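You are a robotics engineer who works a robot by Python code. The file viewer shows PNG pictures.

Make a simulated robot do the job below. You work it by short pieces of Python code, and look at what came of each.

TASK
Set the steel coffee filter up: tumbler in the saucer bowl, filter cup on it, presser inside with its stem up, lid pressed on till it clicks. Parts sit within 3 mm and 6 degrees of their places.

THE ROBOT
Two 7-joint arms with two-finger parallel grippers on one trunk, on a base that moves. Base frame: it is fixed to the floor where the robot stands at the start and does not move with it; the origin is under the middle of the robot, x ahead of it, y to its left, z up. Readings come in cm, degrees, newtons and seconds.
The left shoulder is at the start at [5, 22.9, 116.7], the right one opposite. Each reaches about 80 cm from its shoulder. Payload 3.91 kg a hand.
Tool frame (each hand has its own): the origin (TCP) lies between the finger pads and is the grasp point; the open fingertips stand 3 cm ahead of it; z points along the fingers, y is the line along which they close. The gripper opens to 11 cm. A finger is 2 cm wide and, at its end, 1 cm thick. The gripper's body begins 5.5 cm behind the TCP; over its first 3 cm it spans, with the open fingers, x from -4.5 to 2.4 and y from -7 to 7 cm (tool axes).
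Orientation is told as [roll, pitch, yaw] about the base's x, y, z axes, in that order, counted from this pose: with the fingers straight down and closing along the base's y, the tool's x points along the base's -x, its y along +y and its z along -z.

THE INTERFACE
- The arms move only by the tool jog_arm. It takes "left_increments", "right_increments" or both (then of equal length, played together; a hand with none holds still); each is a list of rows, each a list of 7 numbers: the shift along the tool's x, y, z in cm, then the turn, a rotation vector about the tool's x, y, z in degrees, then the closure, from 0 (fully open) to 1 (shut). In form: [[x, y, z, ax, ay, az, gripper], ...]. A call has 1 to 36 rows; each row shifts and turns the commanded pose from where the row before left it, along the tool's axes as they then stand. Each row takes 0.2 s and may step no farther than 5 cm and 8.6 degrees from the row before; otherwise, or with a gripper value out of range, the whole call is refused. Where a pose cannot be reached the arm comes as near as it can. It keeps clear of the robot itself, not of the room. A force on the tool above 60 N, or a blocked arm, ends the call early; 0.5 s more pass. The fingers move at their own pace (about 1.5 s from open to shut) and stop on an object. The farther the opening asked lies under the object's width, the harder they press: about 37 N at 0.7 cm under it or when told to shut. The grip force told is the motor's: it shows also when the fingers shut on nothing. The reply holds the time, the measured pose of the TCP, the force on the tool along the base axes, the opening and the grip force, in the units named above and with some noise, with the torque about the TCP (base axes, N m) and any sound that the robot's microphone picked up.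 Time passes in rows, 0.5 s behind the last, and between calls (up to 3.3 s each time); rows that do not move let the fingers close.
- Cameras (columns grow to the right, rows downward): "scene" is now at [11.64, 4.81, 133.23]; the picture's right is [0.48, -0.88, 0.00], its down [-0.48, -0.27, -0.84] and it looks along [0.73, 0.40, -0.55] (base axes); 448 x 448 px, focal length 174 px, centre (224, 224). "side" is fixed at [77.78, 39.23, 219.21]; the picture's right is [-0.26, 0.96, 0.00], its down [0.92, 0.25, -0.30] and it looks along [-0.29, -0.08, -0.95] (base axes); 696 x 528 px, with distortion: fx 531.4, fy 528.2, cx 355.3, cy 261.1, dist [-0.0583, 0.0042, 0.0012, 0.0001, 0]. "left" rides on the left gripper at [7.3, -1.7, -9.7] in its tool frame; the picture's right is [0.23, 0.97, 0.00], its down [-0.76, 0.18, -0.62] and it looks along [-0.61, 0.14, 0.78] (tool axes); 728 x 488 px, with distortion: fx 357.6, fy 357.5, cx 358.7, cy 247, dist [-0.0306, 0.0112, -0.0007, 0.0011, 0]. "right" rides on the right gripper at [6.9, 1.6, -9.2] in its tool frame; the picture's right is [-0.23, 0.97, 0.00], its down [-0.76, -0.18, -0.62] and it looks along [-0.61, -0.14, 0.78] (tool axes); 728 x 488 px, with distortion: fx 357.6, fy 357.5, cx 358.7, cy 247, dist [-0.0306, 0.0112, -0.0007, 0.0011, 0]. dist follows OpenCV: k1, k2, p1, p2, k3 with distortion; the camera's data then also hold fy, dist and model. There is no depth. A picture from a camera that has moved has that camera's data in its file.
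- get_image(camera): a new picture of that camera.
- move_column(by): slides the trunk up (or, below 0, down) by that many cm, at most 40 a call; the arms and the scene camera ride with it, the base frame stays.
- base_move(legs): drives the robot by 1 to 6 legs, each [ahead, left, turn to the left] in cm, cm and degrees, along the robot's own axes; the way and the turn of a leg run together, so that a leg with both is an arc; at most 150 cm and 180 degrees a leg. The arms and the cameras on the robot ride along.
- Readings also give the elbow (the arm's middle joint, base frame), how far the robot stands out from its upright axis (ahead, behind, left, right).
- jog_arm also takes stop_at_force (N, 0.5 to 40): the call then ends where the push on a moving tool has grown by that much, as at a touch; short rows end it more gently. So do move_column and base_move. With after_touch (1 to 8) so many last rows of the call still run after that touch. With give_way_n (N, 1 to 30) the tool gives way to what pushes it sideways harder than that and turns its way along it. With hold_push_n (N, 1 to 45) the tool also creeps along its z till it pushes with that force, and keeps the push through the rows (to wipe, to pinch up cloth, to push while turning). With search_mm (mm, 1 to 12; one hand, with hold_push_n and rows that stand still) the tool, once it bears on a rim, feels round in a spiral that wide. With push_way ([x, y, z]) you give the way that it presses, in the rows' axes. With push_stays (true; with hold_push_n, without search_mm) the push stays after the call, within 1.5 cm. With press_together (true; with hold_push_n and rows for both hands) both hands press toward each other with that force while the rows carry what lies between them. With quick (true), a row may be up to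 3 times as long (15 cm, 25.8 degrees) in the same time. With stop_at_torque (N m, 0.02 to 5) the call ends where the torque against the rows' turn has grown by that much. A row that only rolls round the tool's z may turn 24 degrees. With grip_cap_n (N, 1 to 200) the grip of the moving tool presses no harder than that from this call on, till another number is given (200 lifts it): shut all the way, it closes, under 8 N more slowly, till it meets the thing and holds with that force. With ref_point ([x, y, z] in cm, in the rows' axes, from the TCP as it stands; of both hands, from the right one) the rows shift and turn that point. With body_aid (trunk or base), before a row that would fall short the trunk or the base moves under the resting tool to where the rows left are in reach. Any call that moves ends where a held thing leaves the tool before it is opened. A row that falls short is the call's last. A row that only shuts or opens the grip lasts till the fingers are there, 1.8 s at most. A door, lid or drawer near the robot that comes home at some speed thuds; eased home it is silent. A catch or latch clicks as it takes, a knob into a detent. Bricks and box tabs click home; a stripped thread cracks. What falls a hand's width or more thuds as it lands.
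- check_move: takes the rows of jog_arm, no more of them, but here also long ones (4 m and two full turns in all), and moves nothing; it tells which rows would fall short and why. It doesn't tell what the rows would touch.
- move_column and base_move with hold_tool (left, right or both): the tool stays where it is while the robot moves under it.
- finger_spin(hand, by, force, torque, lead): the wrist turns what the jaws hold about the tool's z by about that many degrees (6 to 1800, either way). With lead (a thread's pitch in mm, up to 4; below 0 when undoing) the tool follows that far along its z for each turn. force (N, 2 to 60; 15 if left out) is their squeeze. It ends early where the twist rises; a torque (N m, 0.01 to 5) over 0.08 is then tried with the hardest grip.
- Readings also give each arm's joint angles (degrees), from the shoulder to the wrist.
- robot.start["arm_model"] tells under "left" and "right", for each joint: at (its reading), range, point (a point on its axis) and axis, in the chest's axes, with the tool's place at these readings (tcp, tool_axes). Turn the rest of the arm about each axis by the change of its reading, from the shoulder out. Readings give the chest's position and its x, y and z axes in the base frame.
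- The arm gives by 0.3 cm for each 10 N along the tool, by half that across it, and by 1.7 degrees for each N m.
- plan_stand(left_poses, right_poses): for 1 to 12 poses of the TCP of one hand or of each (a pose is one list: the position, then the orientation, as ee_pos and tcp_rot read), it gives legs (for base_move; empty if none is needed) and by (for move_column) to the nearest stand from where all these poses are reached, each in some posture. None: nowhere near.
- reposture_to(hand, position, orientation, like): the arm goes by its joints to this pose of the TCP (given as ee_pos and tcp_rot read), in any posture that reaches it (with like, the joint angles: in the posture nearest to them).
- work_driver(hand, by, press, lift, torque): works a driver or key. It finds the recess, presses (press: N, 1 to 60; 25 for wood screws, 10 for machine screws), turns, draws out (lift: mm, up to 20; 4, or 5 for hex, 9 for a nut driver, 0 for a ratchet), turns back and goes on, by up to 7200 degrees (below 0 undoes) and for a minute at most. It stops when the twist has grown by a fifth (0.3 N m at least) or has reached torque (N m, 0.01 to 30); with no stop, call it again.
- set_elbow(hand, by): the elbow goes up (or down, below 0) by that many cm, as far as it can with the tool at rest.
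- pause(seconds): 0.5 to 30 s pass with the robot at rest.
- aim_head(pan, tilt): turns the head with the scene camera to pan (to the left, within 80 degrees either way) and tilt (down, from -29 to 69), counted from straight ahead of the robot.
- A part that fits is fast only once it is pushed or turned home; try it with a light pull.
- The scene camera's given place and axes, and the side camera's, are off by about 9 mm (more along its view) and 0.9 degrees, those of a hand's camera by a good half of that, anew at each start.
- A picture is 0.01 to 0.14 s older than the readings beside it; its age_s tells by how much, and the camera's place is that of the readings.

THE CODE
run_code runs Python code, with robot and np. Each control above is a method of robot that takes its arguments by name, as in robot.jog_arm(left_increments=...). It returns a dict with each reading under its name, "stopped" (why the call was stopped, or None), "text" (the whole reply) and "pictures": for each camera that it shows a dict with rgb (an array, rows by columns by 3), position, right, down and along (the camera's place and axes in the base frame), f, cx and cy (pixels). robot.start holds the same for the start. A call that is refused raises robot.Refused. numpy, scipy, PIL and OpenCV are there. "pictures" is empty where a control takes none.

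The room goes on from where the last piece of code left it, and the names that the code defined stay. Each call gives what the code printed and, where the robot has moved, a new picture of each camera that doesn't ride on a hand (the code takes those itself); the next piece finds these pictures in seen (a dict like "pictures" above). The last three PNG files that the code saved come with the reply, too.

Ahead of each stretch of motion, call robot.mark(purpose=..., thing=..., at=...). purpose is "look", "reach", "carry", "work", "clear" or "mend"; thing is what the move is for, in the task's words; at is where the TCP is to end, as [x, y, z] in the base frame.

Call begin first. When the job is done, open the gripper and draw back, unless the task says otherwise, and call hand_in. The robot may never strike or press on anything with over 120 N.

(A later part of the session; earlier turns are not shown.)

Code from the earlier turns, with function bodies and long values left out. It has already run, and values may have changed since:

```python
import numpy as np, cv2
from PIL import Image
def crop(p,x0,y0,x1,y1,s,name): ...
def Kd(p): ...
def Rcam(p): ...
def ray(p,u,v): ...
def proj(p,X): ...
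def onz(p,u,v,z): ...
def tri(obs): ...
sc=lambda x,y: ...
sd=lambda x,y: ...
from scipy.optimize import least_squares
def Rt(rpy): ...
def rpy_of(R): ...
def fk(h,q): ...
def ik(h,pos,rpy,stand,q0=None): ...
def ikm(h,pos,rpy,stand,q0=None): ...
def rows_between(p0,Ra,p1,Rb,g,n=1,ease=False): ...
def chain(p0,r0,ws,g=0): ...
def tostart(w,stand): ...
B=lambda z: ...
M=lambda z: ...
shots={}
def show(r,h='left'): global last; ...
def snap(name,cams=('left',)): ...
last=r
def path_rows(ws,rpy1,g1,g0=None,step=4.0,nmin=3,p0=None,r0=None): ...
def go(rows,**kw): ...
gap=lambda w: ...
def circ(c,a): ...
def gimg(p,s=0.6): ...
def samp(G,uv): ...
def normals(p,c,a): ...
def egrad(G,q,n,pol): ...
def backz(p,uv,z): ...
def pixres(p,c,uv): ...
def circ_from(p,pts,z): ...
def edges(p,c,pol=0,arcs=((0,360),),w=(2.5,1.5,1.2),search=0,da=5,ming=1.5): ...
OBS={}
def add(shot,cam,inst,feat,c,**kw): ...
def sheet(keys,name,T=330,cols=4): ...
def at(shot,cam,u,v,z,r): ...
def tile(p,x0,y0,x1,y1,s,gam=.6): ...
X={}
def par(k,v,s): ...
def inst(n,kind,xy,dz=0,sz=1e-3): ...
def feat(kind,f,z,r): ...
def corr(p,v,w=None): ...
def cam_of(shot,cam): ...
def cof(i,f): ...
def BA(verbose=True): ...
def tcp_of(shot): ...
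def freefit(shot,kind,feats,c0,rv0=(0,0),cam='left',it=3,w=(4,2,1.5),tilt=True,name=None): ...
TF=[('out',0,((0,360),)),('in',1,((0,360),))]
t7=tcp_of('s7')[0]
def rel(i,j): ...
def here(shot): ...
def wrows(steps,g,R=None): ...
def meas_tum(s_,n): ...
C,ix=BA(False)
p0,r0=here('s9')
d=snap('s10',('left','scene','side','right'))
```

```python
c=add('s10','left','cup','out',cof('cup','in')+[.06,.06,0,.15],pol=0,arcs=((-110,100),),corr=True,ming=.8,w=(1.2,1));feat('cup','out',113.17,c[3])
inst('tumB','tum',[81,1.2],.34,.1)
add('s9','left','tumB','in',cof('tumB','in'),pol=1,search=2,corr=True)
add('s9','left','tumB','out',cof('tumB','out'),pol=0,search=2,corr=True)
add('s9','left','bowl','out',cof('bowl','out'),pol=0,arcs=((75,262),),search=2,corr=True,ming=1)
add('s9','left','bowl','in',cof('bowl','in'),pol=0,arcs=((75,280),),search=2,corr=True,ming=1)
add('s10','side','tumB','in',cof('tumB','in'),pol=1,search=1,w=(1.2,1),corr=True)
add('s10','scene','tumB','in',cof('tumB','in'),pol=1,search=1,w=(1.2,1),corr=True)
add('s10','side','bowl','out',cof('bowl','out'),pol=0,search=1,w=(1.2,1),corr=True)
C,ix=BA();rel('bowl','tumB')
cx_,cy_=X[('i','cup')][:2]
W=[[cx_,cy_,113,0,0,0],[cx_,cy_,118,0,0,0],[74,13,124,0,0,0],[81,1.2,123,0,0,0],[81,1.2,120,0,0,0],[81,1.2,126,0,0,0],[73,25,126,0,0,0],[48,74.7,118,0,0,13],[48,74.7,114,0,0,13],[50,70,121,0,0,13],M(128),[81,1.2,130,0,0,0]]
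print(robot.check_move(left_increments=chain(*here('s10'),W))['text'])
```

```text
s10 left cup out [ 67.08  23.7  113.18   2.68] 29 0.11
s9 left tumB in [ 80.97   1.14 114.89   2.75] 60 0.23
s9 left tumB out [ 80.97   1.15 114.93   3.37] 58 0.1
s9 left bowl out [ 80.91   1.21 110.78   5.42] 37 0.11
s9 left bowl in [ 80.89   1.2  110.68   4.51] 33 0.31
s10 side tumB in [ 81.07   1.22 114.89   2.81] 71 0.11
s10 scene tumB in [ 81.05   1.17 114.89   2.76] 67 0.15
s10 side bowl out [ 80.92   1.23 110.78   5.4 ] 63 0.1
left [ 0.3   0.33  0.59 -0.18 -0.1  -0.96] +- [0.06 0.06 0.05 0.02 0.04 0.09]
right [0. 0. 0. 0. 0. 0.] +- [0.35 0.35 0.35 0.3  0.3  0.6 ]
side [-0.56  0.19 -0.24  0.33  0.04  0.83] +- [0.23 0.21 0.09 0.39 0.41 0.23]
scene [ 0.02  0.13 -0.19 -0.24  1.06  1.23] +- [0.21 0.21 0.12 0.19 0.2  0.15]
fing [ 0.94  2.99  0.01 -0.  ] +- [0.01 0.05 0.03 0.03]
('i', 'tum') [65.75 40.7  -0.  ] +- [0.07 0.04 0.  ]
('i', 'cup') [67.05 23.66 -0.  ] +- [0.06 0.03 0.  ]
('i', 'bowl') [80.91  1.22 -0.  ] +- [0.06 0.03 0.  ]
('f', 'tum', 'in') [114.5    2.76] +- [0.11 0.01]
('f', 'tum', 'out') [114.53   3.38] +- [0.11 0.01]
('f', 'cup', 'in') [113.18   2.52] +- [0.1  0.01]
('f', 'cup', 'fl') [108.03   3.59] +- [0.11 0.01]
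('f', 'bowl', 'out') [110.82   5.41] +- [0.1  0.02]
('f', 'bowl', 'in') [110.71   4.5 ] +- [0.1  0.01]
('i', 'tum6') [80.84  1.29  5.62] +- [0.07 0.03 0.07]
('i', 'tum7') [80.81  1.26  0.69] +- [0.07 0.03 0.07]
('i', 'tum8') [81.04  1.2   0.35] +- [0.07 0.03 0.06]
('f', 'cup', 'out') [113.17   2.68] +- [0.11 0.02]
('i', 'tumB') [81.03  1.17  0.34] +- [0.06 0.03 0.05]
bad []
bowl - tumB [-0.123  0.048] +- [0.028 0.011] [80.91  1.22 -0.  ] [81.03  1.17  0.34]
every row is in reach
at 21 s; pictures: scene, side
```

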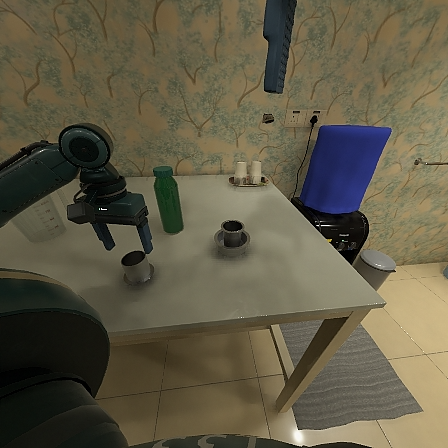

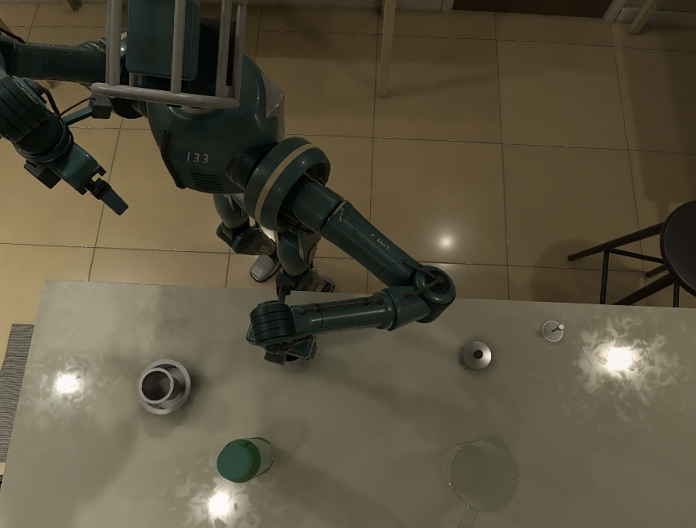

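```python
p0,r0=here('s10')
robot.mark(purpose='reach',thing='filter cup',at=[float(cx_),float(cy_),113.0])
r=go(path_rows([[cx_,cy_,113.0]],[0,0,0],gap(7.4),gap(8.2),step=2,p0=p0,r0=r0))
d=snap('s11',('left',))
CF=[('in',1,((0,360),)),('fl',0,((115,240),))]
v,e=freefit('s11','cup',CF,cof('cup','in')[:3]);o=v[:3]-here('s11')[0];print(v.round(2),e,o.round(2),here('s11'))
if r and np.abs(o[:2]).max()<.25:
    r=go([[0,0,0,0,0,0,1.0]],grip_cap_n=25)
    d=snap('s12',('left',))
    v,e=freefit('s12','cup',CF,v[:3],name='a.png');print(v.round(2),e,(v[:3]-here('s12')[0]).round(2),here('s12'))
```

```text
{'stopped': None, 'time': 22.7, 'left_ee_pos': [67.17, 23.57, 113.03], 'left_tcp_rot': [0.0, 0.2, 0.0], 'left_force': [-0.1, 0.3, -0.5], 'left_moment': [0.03, 0.0, 0.0], 'left_finger_gap': 7.53, 'left_grasp_force': 0.0, 'left_joint angles': [-23.0, 76.4, 40.0, 132.4, 91.8, -110.6, 57.8], 'left_elbow': [50.63, 46.54, 121.36], "left joints allow a turn about the tool's z of": [230.0, -110.0], 'robot x, y, heading': [26.91, -1.48, -22.1], 'chest position': [26.58, -1.55, 127.63]}
>> left joints allow a turn about the tool's z of: [230.0, -110.0]
[ 67.    23.65 113.15  -0.24   0.27] 0.11587469382299713 [-0.19 -0.04  0.18] (array([ 67.18461448,  23.68902434, 112.96604891]), array([ 0.0459095 ,  0.27924354, -0.06950988]))
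{'stopped': None, 'time': 24.1, 'left_ee_pos': [67.17, 23.57, 113.03], 'left_tcp_rot': [0.0, 0.2, 0.0], 'left_force': [-0.4, -0.1, -0.5], 'left_mean force': [-0.04, 0.15, 0.16], 'left_moment': [-0.02, 0.0, 0.01], 'left_finger_gap': 5.45, 'left_grasp_force': 21.9, 'left_joint angles': [-23.0, 76.4, 40.0, 132.4, 91.8, -110.6, 57.8], 'left_elbow': [50.63, 46.54, 121.36], "left joints allow a turn about the tool's z of": [230.0, -110.0], 'robot x, y, heading': [26.91, -1.48, -22.1], 'chest position': [26.58, -1.55, 127.63]}
>> left joints allow a turn about the tool's z of: [230.0, -110.0]
[ 66.85  23.68 113.28   0.13  -1.65] 0.16517368317908954 [-0.33 -0.01  0.31] (array([ 67.17843265,  23.68990456, 112.96903154]), array([ 0.04773345,  0.25602026, -0.06494719]))
at 24 s; pictures: scene, side, a.png
```

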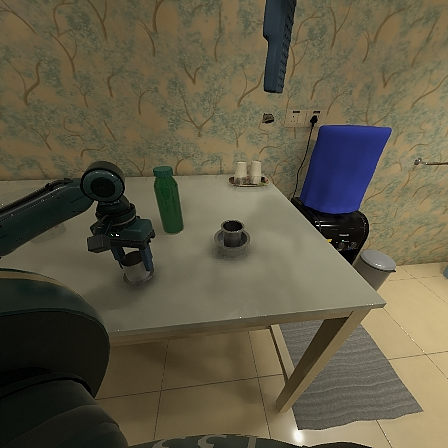

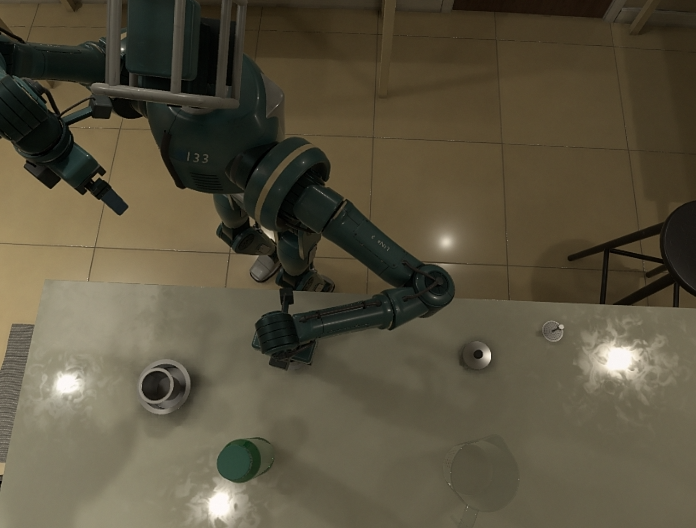

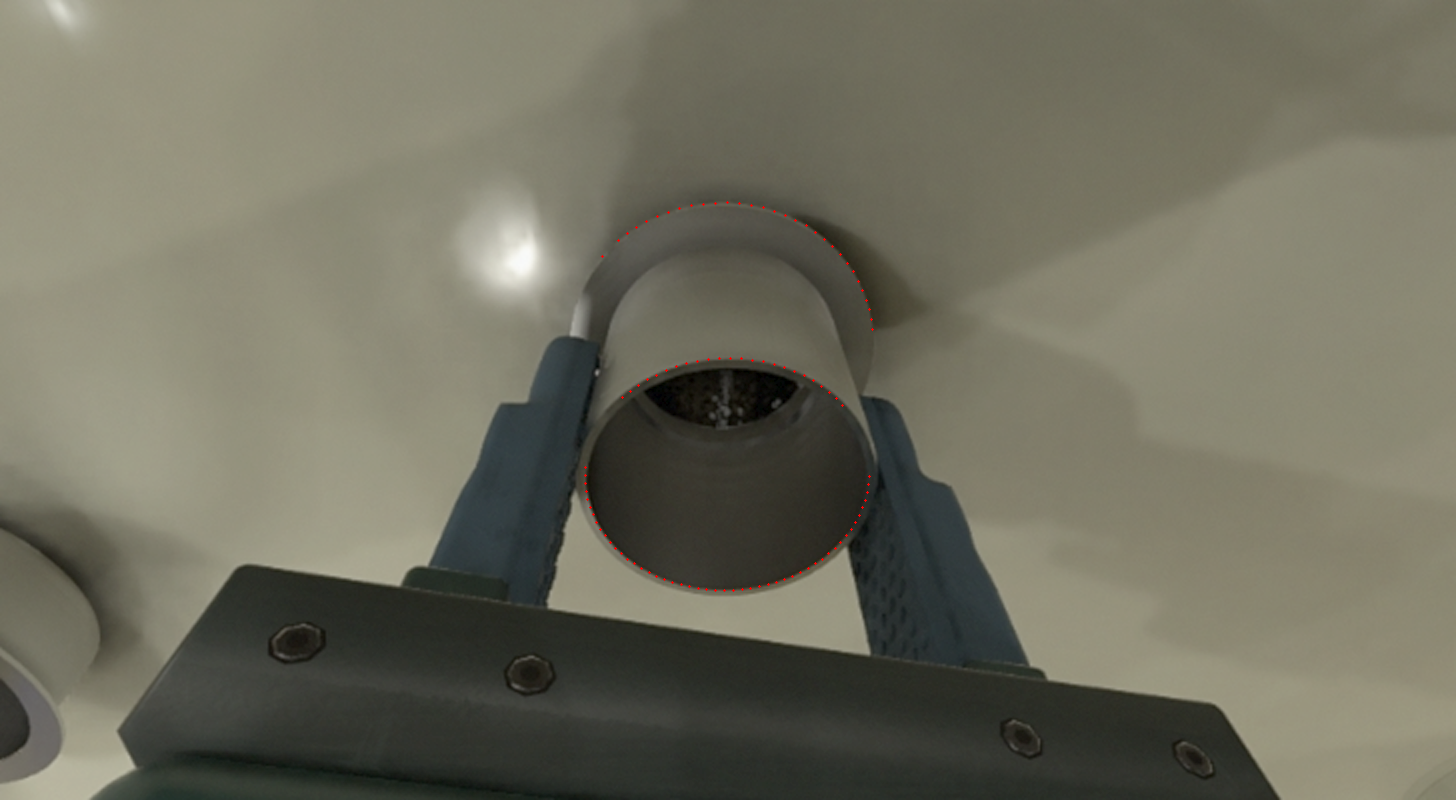

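```python
v,e=freefit('s12','cup',CF,[67.0,23.69,113.15],rv0=(0,.25),w=(2,1.5,1.2));o=v[:3]-here('s12')[0];print(v.round(2),e,o.round(2))
add('s11','left','cup','in',cof('cup','in'),pol=1,search=2,w=(1.5,1.2),corr=True)
add('s11','left','cup','fl',cof('cup','fl'),pol=0,arcs=((85,255),),search=2,w=(1.5,1.2),corr=True,ming=1)
p0,r0=here('s12');tg=np.array([81.02,1.17])-o[:2]
robot.mark(purpose='carry',thing='filter cup',at=[float(tg[0]),float(tg[1]),120.0])
r=go(path_rows([[67.6,23.1,116.5],[72.5,15.5,122.5],[78.5,5.5,123.3],[*tg,122.2]],[0,0,0],1.0,step=3,p0=p0,r0=r0))
d=snap('s13',('left','scene','side'))
v,e=freefit('s13','cup',CF,here('s13')[0]+o,w=(2,1.5,1.2),name='a.png');print(v.round(2),e,(v[:3]-here('s13')[0]).round(2),here('s13'))
Image.fromarray(tile(d['scene'],200,180,270,265,9)).save('b.png')
```

```text
[ 67.01  23.71 113.2   -0.24   0.22] 0.10899176893680806 [-0.17  0.02  0.23]
s11 left cup in [ 66.97  23.64 113.18   2.51] 70 0.09
s11 left cup fl [ 66.97  23.63 108.03   3.6 ] 29 0.16
{'stopped': None, 'time': 27.1, 'left_ee_pos': [81.26, 1.14, 122.37], 'left_tcp_rot': [-0.3, -0.1, 0.1], 'left_force': [0.5, -0.5, 0.1], 'left_moment': [0.03, 0.02, 0.0], 'left_finger_gap': 5.45, 'left_grasp_force': 21.7, 'left_joint angles': [-46.6, 143.6, 50.1, 88.5, 124.2, -81.7, 59.6], 'left_elbow': [64.63, 26.17, 144.53], "left joints allow a turn about the tool's z of": [240.0, -110.0], 'robot x, y, heading': [26.91, -1.48, -22.1], 'chest position': [26.59, -1.56, 127.66]}
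>> left joints allow a turn about the tool's z of: [240.0, -110.0]
[ 81.03   1.2  122.55  -0.54  -0.19] 0.11806494028001537 [-0.17  0.02  0.23] (array([ 81.20343008,   1.17822497, 122.31786112]), array([-0.27271358, -0.20318675,  0.03536948]))
at 27 s; pictures: scene, side, a.png, b.png
```

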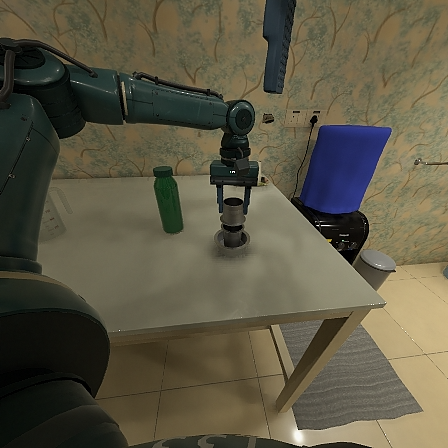

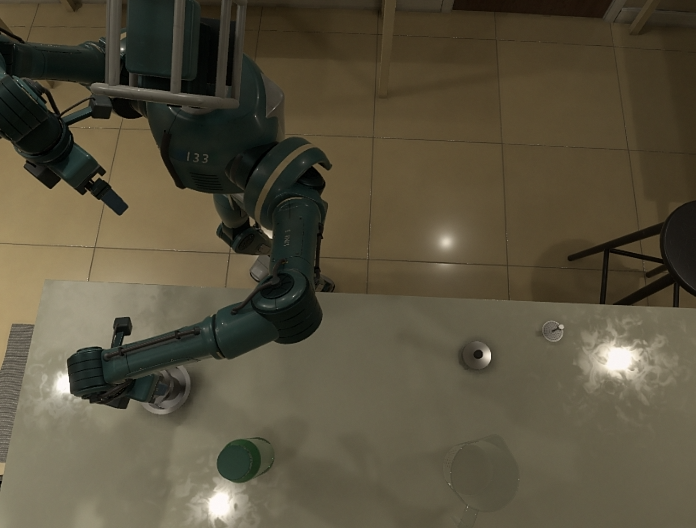

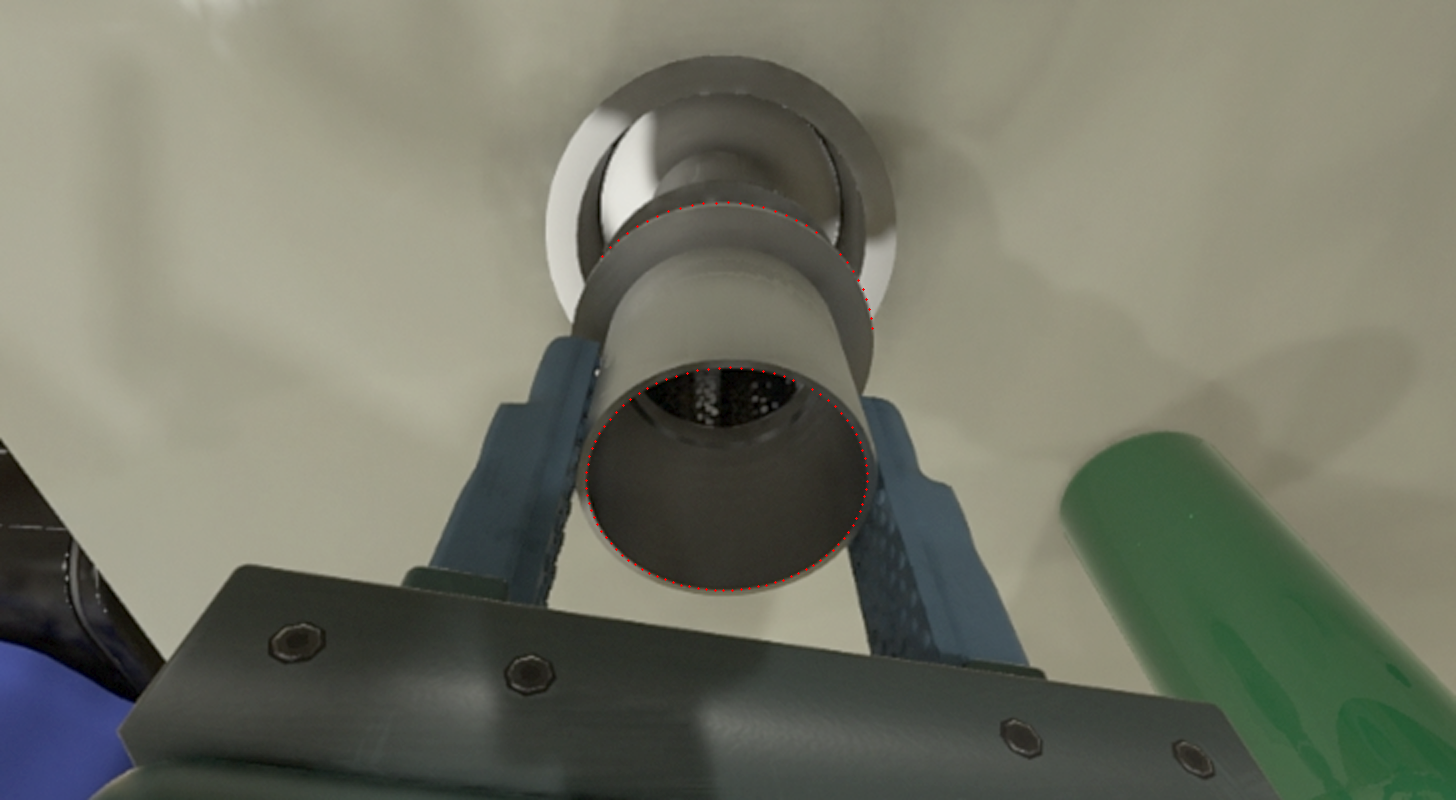

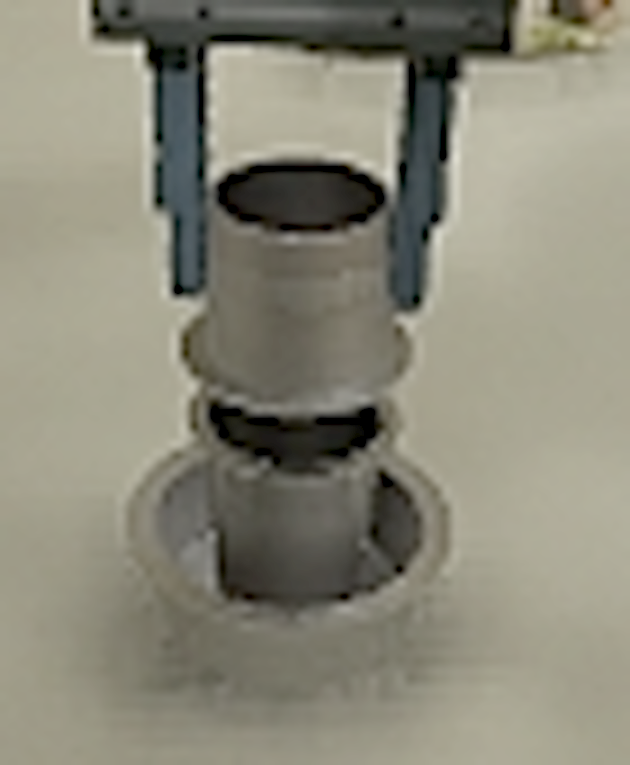

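```python
r=go(wrows([[-.02,0,-.3],[0,0,-.4],[0,0,-.35],[0,0,-.3],[0,0,-.25],[0,0,-.2]]+[[0,0,-.12]]*10,1.0,Rt([0,0,0])),stop_at_force=2.5)
d=snap('s14',('left','scene','side'))
v,e=freefit('s14','cup',CF,here('s14')[0]+o,w=(2,1.5,1.2),name='a.png');print(v.round(2),e,(v[:3]-here('s14')[0]).round(2),here('s14'))
add('s14','left','bowl','out',cof('bowl','out'),pol=0,arcs=((75,275),),search=2,corr=True,ming=1)
add('s13','left','bowl','out',cof('bowl','out'),pol=0,arcs=((75,275),),search=2,corr=True,ming=1)
Image.fromarray(tile(d['scene'],200,180,270,265,9)).save('b.png')
```

```text
{'stopped': "stopped in row 8 (left hand): the force on the tool changed by as much as was asked; the commanded pose now lies on the row's line, as far along as the tool got", 'time': 29.3, 'left_ee_pos': [81.06, 1.02, 120.52], 'left_tcp_rot': [-0.3, -0.1, 0.1], 'left_force': [-0.5, -0.1, 0.9], 'left_moment': [-0.04, -0.01, 0.01], 'left_finger_gap': 5.45, 'left_grasp_force': 21.4, 'left_joint angles': [-48.9, 142.7, 50.6, 90.2, 122.1, -79.9, 61.0], 'left_elbow': [65.06, 26.78, 143.75], "left joints allow a turn about the tool's z of": [240.0, -110.0], 'robot x, y, heading': [26.91, -1.48, -22.1], 'chest position': [26.63, -1.49, 127.62]}
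>> left joints allow a turn about the tool's z of: [240.0, -110.0]
>> stopped in row 8 (left hand): the force on the tool changed by as much as was asked; the commanded pose now lies on the row's line, as far along as the tool got
[ 80.96   1.17 120.79  -0.25  -0.18] 0.10707247744506129 [-0.16  0.02  0.22] (array([ 81.12350214,   1.1514653 , 120.57344559]), array([-0.18459439, -0.0698656 , -0.0567258 ]))
s14 left bowl out [ 81.02   1.25 110.82   5.44] 40 0.12
s13 left bowl out [ 80.95   1.17 110.82   5.39] 36 0.11
at 29 s; pictures: scene, side, a.png, b.png
```

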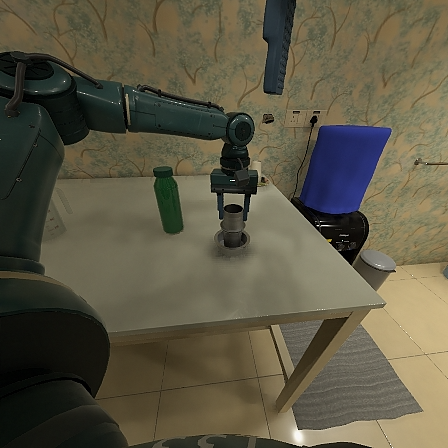

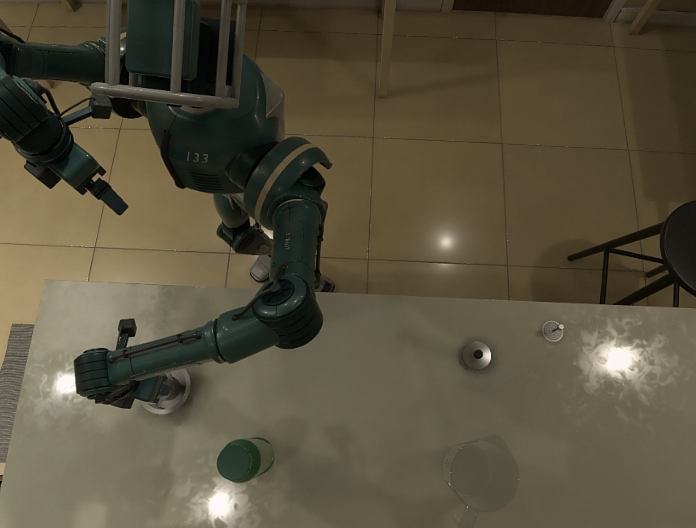

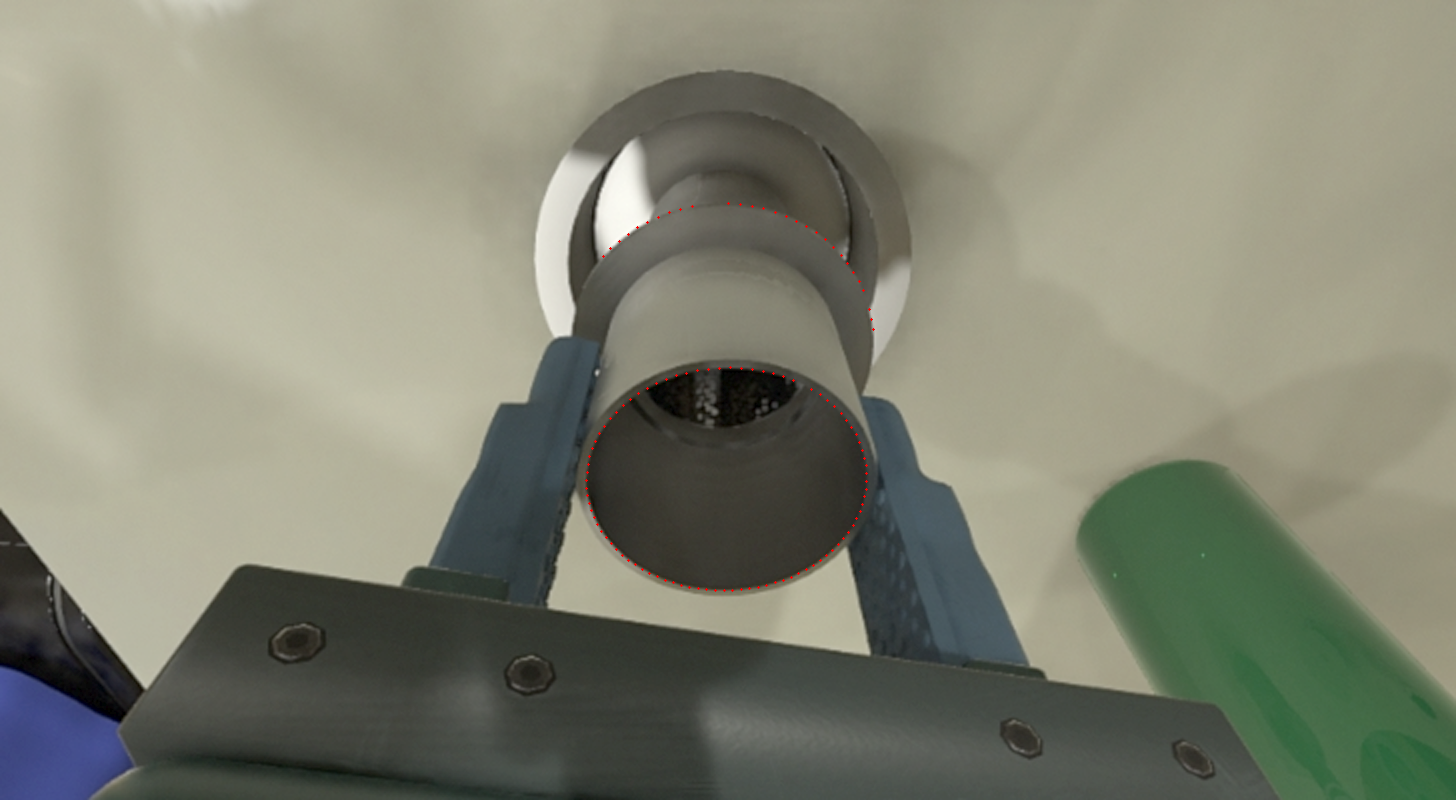

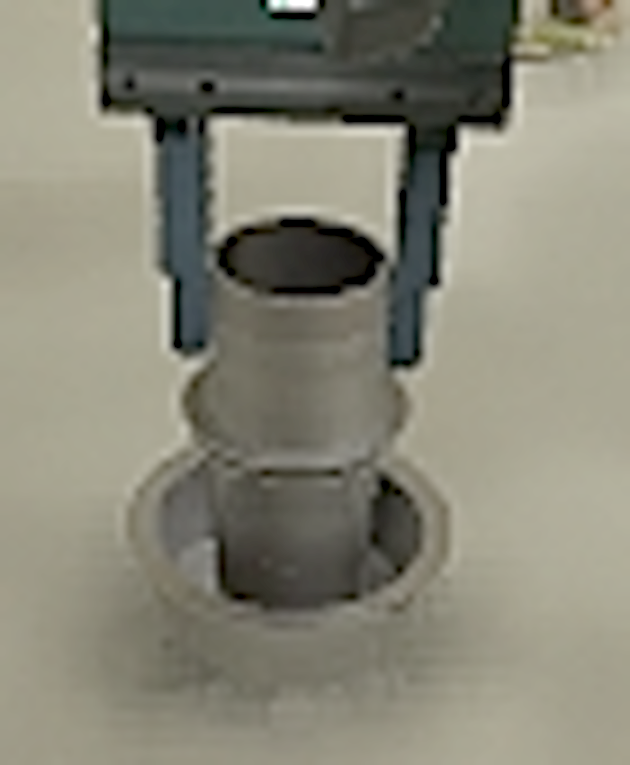

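```python
for s_ in ('s13','s14'):
    n='cup'+s_[1:];t=here(s_)[0]+o;inst(n,'cup',t[:2],t[2]-113.18,2)
    add(s_,'left',n,'in',cof(n,'in'),pol=1,w=(1.5,1.2),corr=True)
    add(s_,'left',n,'fl',cof(n,'fl'),pol=0,arcs=((95,255),),w=(1.5,1.2),corr=True,ming=1)
    add(s_,'scene',n,'in',cof(n,'in'),pol=1,search=1,w=(1.2,1),corr=True)
    add(s_,'left','bowl','in',cof('bowl','in'),pol=0,arcs=((85,265),),search=2,w=(1.5,1.2),corr=True,ming=1)
    add(s_,'scene','bowl','out',cof('bowl','out'),pol=0,arcs=((55,305),),search=1,w=(1.2,1),corr=True)
add('s13','left','tumB','out',cof('tumB','out'),pol=0,arcs=((125,232),),search=1,w=(1.5,1.2),corr=True,ming=1,da=3)
C,ix=BA(False);rel('tumB','cup13');rel('tumB','cup14');rel('tumB','bowl')
print({k:X[k].round(2) for k in X if k[0]=='s' and not isinstance(k,str) and k[2]=='left'})
def axfit(shot,i,pts,z0,r0,cam='left'):
    p=cam_of(shot,cam);xy=X[('i',i)][:2]
    s=least_squares(lambda v:pixres(p,[*xy,*v],np.array(pts,float)),[z0,r0]);return s.x.round(2),np.abs(s.fun).max().round(2)
h2=lambda l:(np.array(l,float)-.5)/2
print('bowl floor',axfit('s8','bowl',h2([[569,270],[575,225],[574,320],[872,275],[858,212],[866,330]]),107.4,4.2))
print('bowl floor',axfit('s6','bowl',h2([[591,228],[600,180],[610,295],[837,228],[828,180],[822,292]]),107.4,4.2))
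print('bowl base',axfit('s10','bowl',h2([[5,386],[80,398],[150,440],[199,520]]),107.1,4.3))
print('cup fl',cof('cup14','fl'),'tum',cof('tumB','out'),cof('tumB','in'))
def overlay(shot,cam,box,s,cs,gam=.7):
    t=tile(shots[shot][cam],*box,s,gam);p=cam_of(shot,cam)
    for c,col in cs:
        for q in proj(p,circ(c,np.arange(0,360,6.))): cv2.circle(t,(int((q[0]-box[0]+.5)*s),int((q[1]-box[1]+.5)*s)),1,col,-1)
    return t
cs=[(cof('cup14','fl'),(255,0,0)),(cof('tumB','out'),(0,255,0))]
Image.fromarray(np.hstack([tile(shots['s14']['scene'],212,200,256,256,15),overlay('s14','scene',(212,200,256,256),15,cs)])).save('a.png')
Image.fromarray(np.hstack([tile(shots['s10']['left'],295,65,425,225,5,.5),tile(shots['s0']['side'],272,329,312,369,20,.6)])).save('b.png')
sheet([k for k in OBS if k[0] in('s13','s14')],'c.png')
```

```text
s13 left cup13 in [ 81.03   1.19 122.55   2.52] 71 0.11
s13 left cup13 fl [ 81.03   1.16 117.4    3.57] 25 0.15
s13 scene cup13 in [ 81.06   1.2  122.55   2.5 ] 72 0.1
s13 left bowl in [ 80.95   1.17 110.71   4.47] 30 0.18
s13 scene bowl out [ 81.56   1.23 110.82   5.21] 35 0.29
s14 left cup14 in [ 80.95   1.17 120.81   2.52] 70 0.1
s14 left cup14 fl [ 80.96   1.15 115.65   3.57] 26 0.25
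s14 scene cup14 in [ 80.64   1.16 120.81   2.48] 72 0.11
s14 left bowl in [ 81.     1.25 110.71   4.52] 28 0.1
s14 scene bowl out [ 81.5    1.2  110.82   5.21] 36 0.35
s13 left tumB out [ 81.05   1.12 114.87   3.37] 26 0.23
tumB - cup13 [-0.009 -0.061] +- [0.035 0.015] [81.03  1.17  0.34] [81.04  1.23  9.32]
tumB - cup14 [0.066 0.013] +- [0.036 0.016] [81.03  1.17  0.34] [80.97  1.16  7.47]
tumB - bowl [ 0.136 -0.048] +- [0.025 0.01 ] [81.03  1.17  0.34] [80.9   1.22 -0.  ]
{('s', 's3', 'left'): array([-0.  ,  0.  , -0.02,  0.03, -0.01,  0.07]), ('s', 's0', 'left'): array([ 0.  ,  0.02, -0.  , -0.05, -0.01, -0.04]), ('s', 's1', 'left'): array([-0.04, -0.04, -0.03, -0.05, -0.  ,  0.11]), ('s', 's2', 'left'): array([-0.  , -0.01,  0.  ,  0.02, -0.02,  0.01]), ('s', 's4', 'left'): array([-0.  ,  0.01, -0.  ,  0.03, -0.  ,  0.07]), ('s', 's6', 'left'): array([ 0.01, -0.01, -0.  , -0.01, -0.02,  0.01]), ('s', 's7', 'left'): array([ 0.01, -0.02, -0.  ,  0.  , -0.01,  0.02]), ('s', 's8', 'left'): array([ 0.02, -0.02,  0.  ,  0.03,  0.02, -0.  ]), ('s', 's10', 'left'): array([-0.04,  0.03, -0.01, -0.04, -0.04, -0.  ]), ('s', 's9', 'left'): array([ 0.  , -0.01,  0.  ,  0.04,  0.02,  0.01]), ('s', 's11', 'left'): array([ 0.  , -0.03, -0.  ,  0.04,  0.  ,  0.03]), ('s', 's14', 'left'): array([ 0.01,  0.04, -0.  , -0.03, -0.02, -0.08]), ('s', 's13', 'left'): array([ 0.07,  0.03,  0.01, -0.02,  0.02, -0.  ])}
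bowl floor (array([107.29,   4.25]), np.float64(1.51))
bowl floor (array([107.39,   4.16]), np.float64(0.77))
bowl base (array([107.27,   4.33]), np.float64(0.53))
cup fl [ 80.96892235   1.15614477 115.4628638    3.59196773] tum [ 81.03467757   1.16959446 114.91384919   3.36925391] [ 81.03467757   1.16959446 114.8801184    2.75296656]
at 29 s; pictures: a.png, b.png, c.png
```

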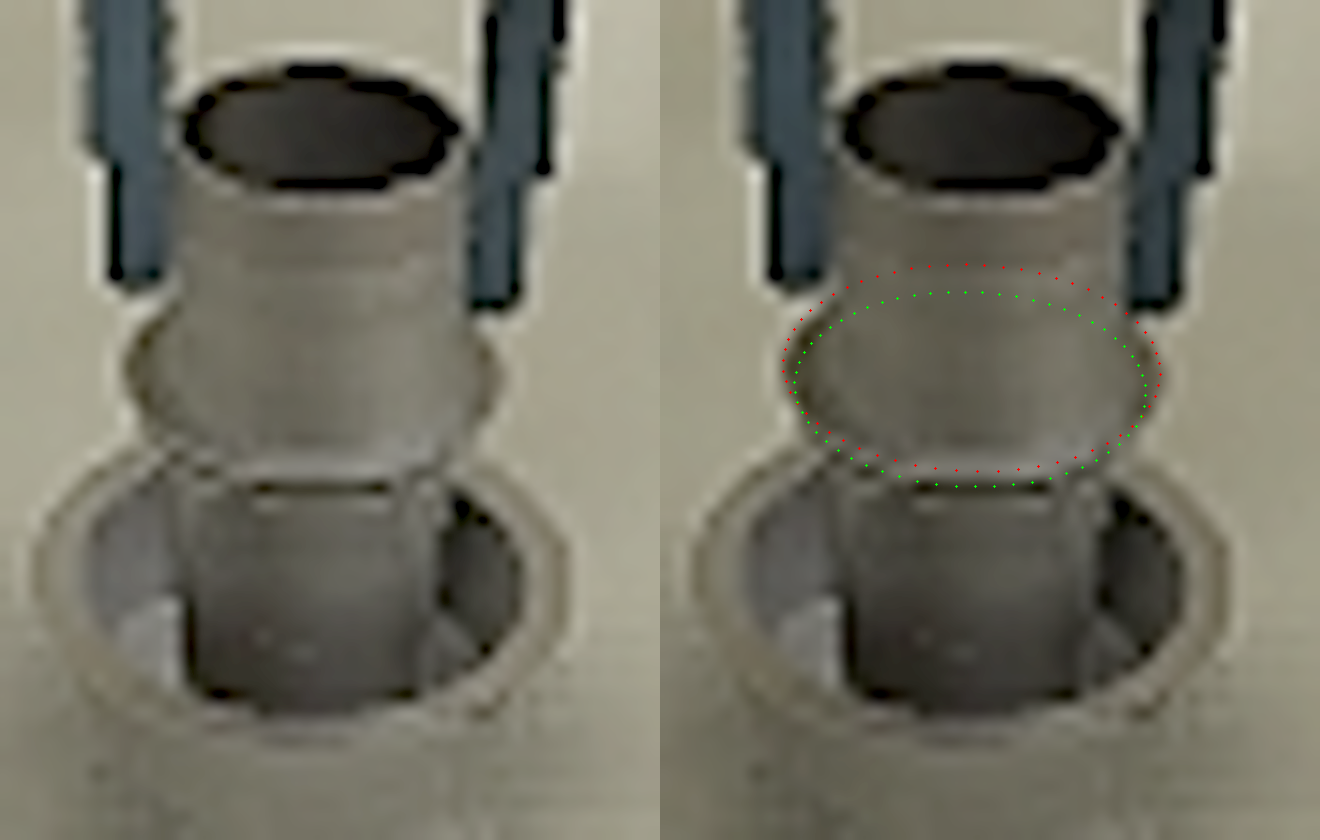

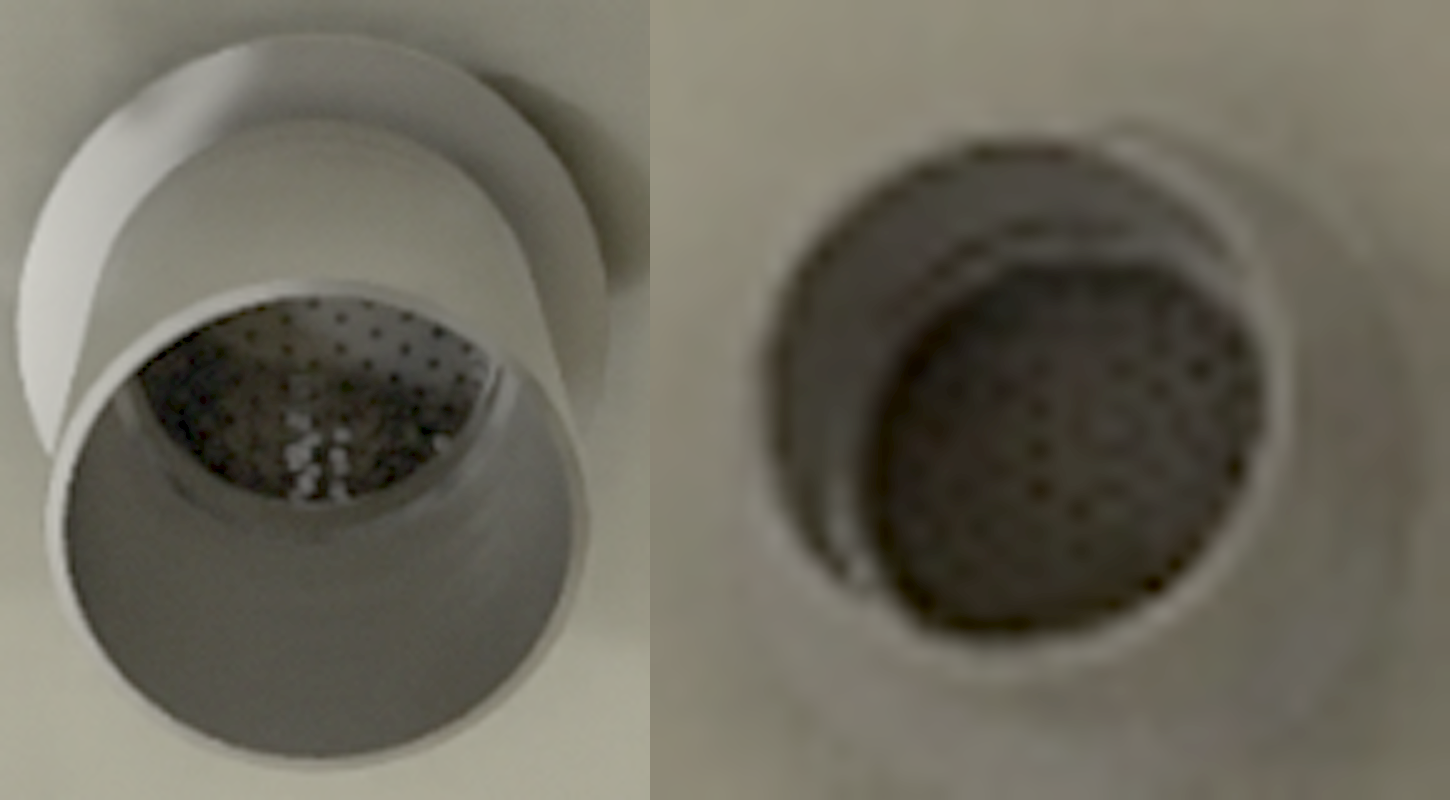

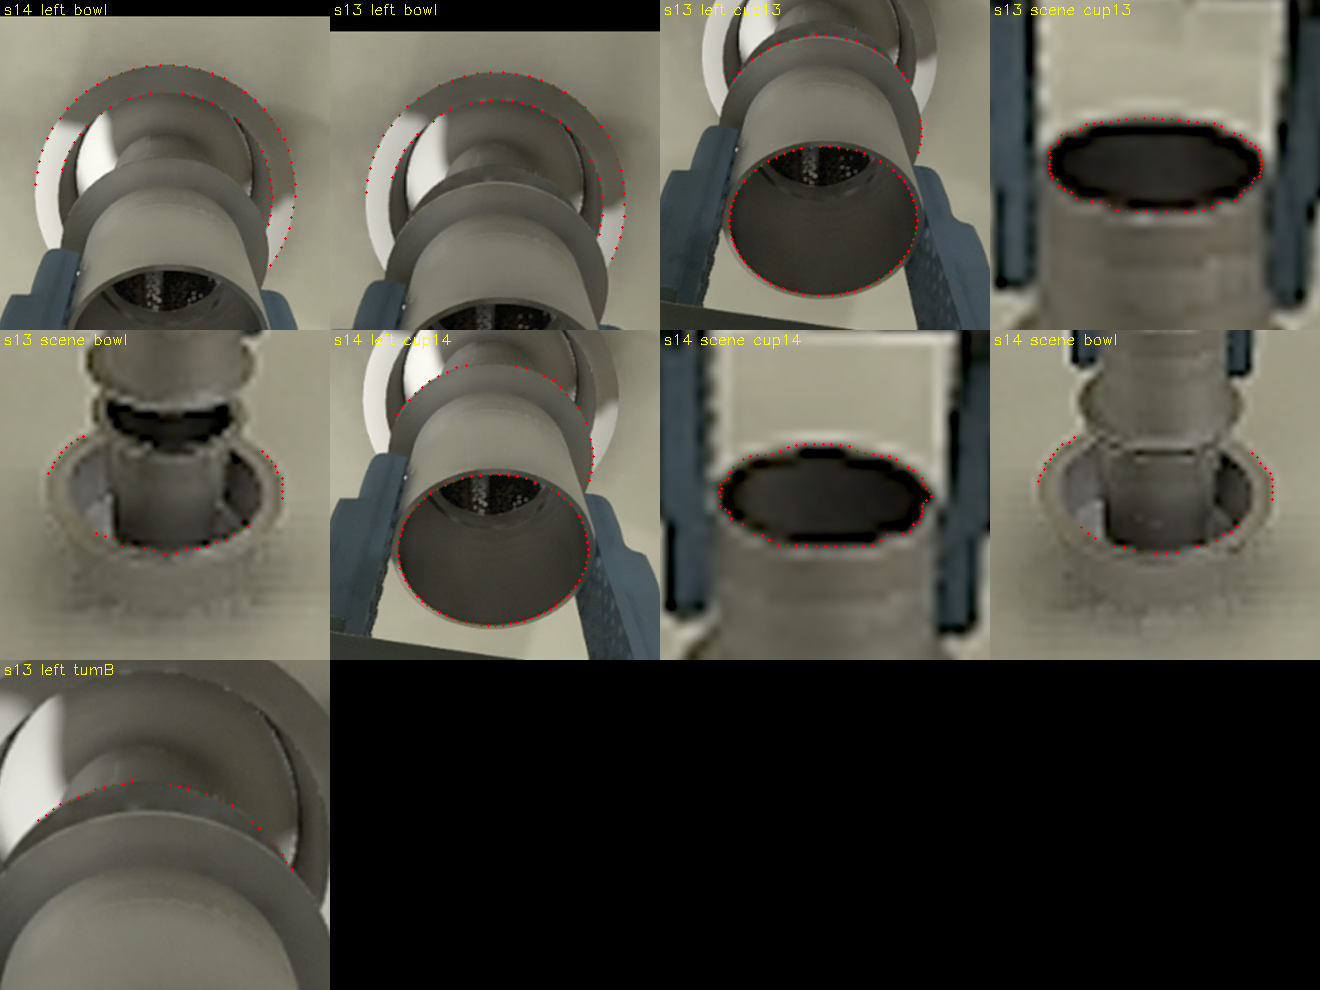

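```python
for s_ in ('s13','s14'): OBS.pop((s_,'scene','bowl','out'))
robot.mark(purpose='work',thing='filter cup',at=[81.18,1.16,120.1])
r=go(wrows([[.03,0,-.08],[.03,0,-.1]]+[[0,0,-.1]]*8,1.0,Rt([0,0,0])),stop_at_force=7)
d=snap('s15',('left','scene','side'))
def meas_cup(s_,n,t):
    inst(n,'cup',t[:2],t[2]-113.18,2)
    add(s_,'left',n,'in',cof(n,'in'),pol=1,search=1.5,w=(1.5,1.2),corr=True)
    add(s_,'left',n,'fl',cof(n,'fl'),pol=0,arcs=((95,255),),search=1.5,w=(1.5,1.2),corr=True,ming=1)
    add(s_,'left','bowl','in',cof('bowl','in'),pol=0,arcs=((85,265),),search=2,w=(1.5,1.2),corr=True,ming=1)
    add(s_,'left','bowl','out',cof('bowl','out'),pol=0,arcs=((75,275),),search=2,corr=True,ming=1)
meas_cup('s15','cup15',here('s15')[0]+o)
C,ix=BA(False);rel('tumB','cup14');rel('tumB','cup15');print(here('s15'),cof('cup15','fl'),cof('tumB','out'))
print(freefit('s15','cup',CF,cof('cup15','in')[:3],w=(2,1.5,1.2)))
Image.fromarray(np.hstack([tile(shots[s_]['scene'],212,200,256,256,15) for s_ in('s14','s15')])).save('a.png')
```

```text
{'stopped': "stopped in row 10 (left hand): the force on the tool changed by as much as was asked; the commanded pose now lies on the row's line, as far along as the tool got", 'time': 32.1, 'left_ee_pos': [81.18, 1.17, 120.01], 'left_tcp_rot': [-0.1, 0.1, 0.1], 'left_force': [-0.2, 0.7, 0.5], 'left_moment': [0.03, 0.04, -0.01], 'left_finger_gap': 5.45, 'left_grasp_force': 21.6, 'left_joint angles': [-49.4, 142.9, 50.3, 89.9, 122.0, -79.4, 60.7], 'left_elbow': [65.19, 26.25, 143.14], "left joints allow a turn about the tool's z of": [240.0, -110.0], 'robot x, y, heading': [26.91, -1.48, -22.1], 'chest position': [26.62, -1.49, 127.62]}
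>> left joints allow a turn about the tool's z of: [240.0, -110.0]
>> stopped in row 10 (left hand): the force on the tool changed by as much as was asked; the commanded pose now lies on the row's line, as far along as the tool got
s15 left cup15 in [ 81.09   1.13 120.26   2.52] 71 0.09
s15 left cup15 fl [ 81.13   1.13 115.08   3.6 ] 25 0.21
s15 left bowl in [ 80.93   1.16 110.8    4.48] 31 0.19
s15 left bowl out [ 80.93   1.16 110.92   5.4 ] 39 0.19
tumB - cup14 [0.111 0.029] +- [0.037 0.017] [81.06  1.16  0.34] [80.94  1.14  7.55]
tumB - cup15 [-0.039 -0.012] +- [0.037 0.017] [81.06  1.16  0.34] [81.09  1.18  7.06]
(array([ 81.23765957,   1.16068632, 120.0223004 ]), array([-0.02663787,  0.14216777, -0.15192074])) [ 81.09414546   1.17694131 115.04586893   3.58941729] [ 81.05556992   1.16479069 114.86600322   3.37894611]
(array([ 81.0941533 ,   1.17846825, 120.22085829,   0.0246024 ,
        -0.05353796]), np.float64(0.10550173741027731))
at 32 s; pictures: scene, side, a.png
```

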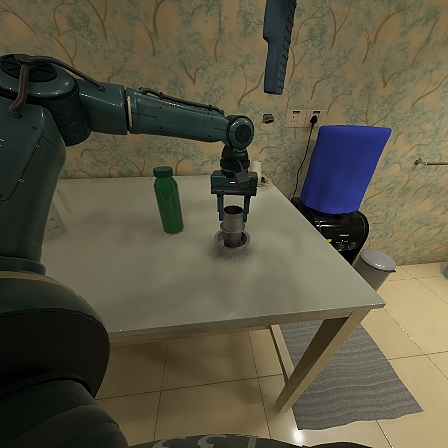

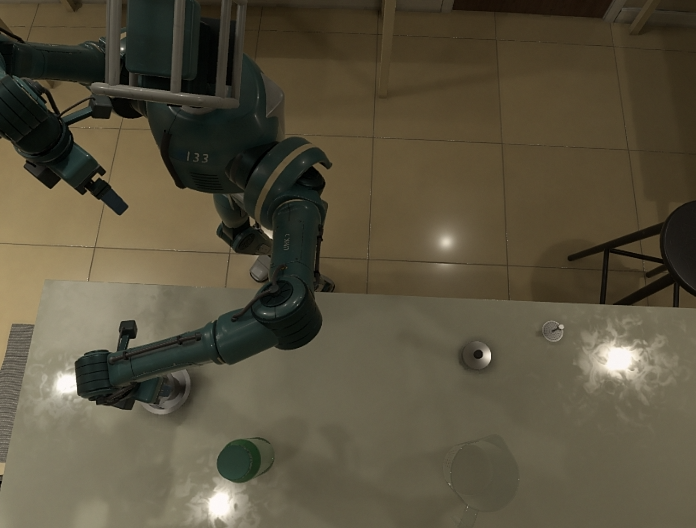

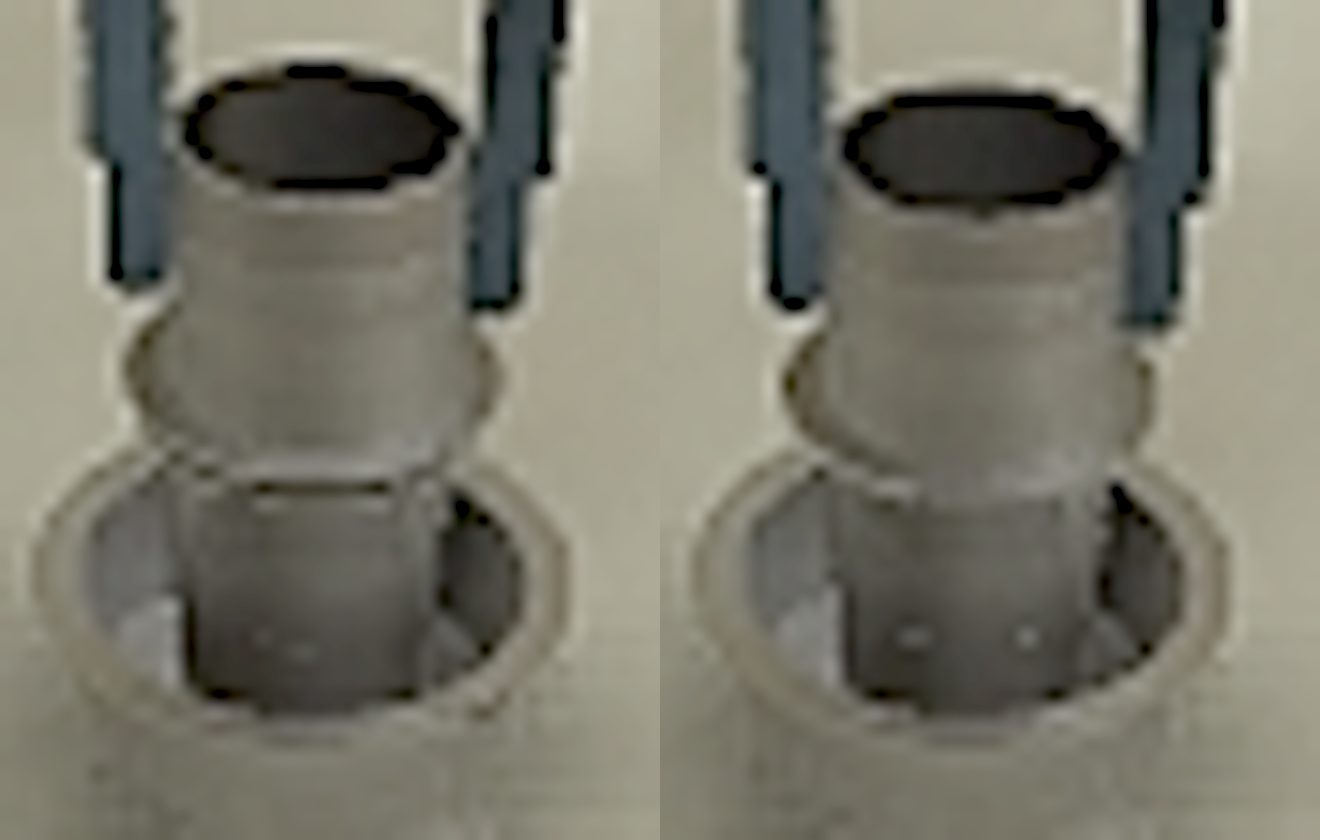

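```python
c0l,c1l,cs_,csc=cam_of('s0','left'),cam_of('s1','left'),cam_of('s0','side'),cam_of('s0','scene')
z0=lambda x,y:(c0l,250+(x+.5)/3.5-.5,160+(y+.5)/3.5-.5)
print('pre base',tri([z0(1215,142),(cs_,)+sd(1298,93)[1:],(csc,)+sc(111,373)[1:]]))
print('pre knob',tri([z0(1285,209),(cs_,)+sd(1324,80)[1:],(csc,)+sc(91,314)[1:],(c1l,573,177)]))
print('lid knob',tri([z0(756,305),(cs_,)+sd(1074,162)[1:],(csc,)+sc(333,339)[1:],(c1l,448,204),(cam_of('s3','left'),703.5,73.5)]))
print('jug',onz(cs_,485,475,124),onz(cs_,495,435,124),'bottle',onz(cs_,233,462,128.3))
PRE=np.array([48.2,75.0])
p0,r0=here('s15')
for yaw in (0,20):
  for mid in ([76,22,127],[74,24,127]):
    rows=path_rows([[81.24,1.16,124],[80.5,5,126.5],mid,[62,52,123],[*PRE,118.5]],[0,0,yaw],.4,step=4.5,p0=p0,r0=r0)
    more=chain([*PRE,118.5],[0,0,yaw],[[*PRE,114,0,0,yaw],[50,72,119,0,0,yaw],[62,52,125,0,0,yaw],[*mid[:2],130,0,0,0],[81,1.2,130,0,0,0],[81,1.2,121,0,0,0],[81,1.2,126,0,0,0],[*mid,0,0,0],[57.5,60,116,0,0,yaw]])
    print(yaw,mid,len(rows),robot.check_move(left_increments=rows+more)['text'])
```

```text
pre base (array([ 48.09840408,  75.35305359, 107.13960001]), [array([ 0.2, -0.9]), array([-0.1,  0.4]), array([-0. , -0.2])])
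pre knob (array([ 48.07137546,  75.29210283, 111.77033529]), [array([ 0.5, -0.4]), array([-0.9,  0.7]), array([-0.3, -0.2]), array([ 0.7, -0.2])])
lid knob (array([ 57.49650012,  60.39523873, 109.49814884]), [array([0.1, 0. ]), array([-0.3,  0. ]), array([0.1, 0. ]), array([0.5, 0.2]), array([ 0.3, -0.8])])
jug [ 79.77587879  63.12405062 124.        ] [ 72.98219491  63.43417132 124.        ] bottle [ 88.55560383  22.6503739  128.3       ]
0 [76, 22, 127] 22 every row is in reach
0 [74, 24, 127] 22 every row is in reach
20 [76, 22, 127] 22 every row is in reach
20 [74, 24, 127] 22 every row is in reach
at 32 s; pictures: scene, side
```

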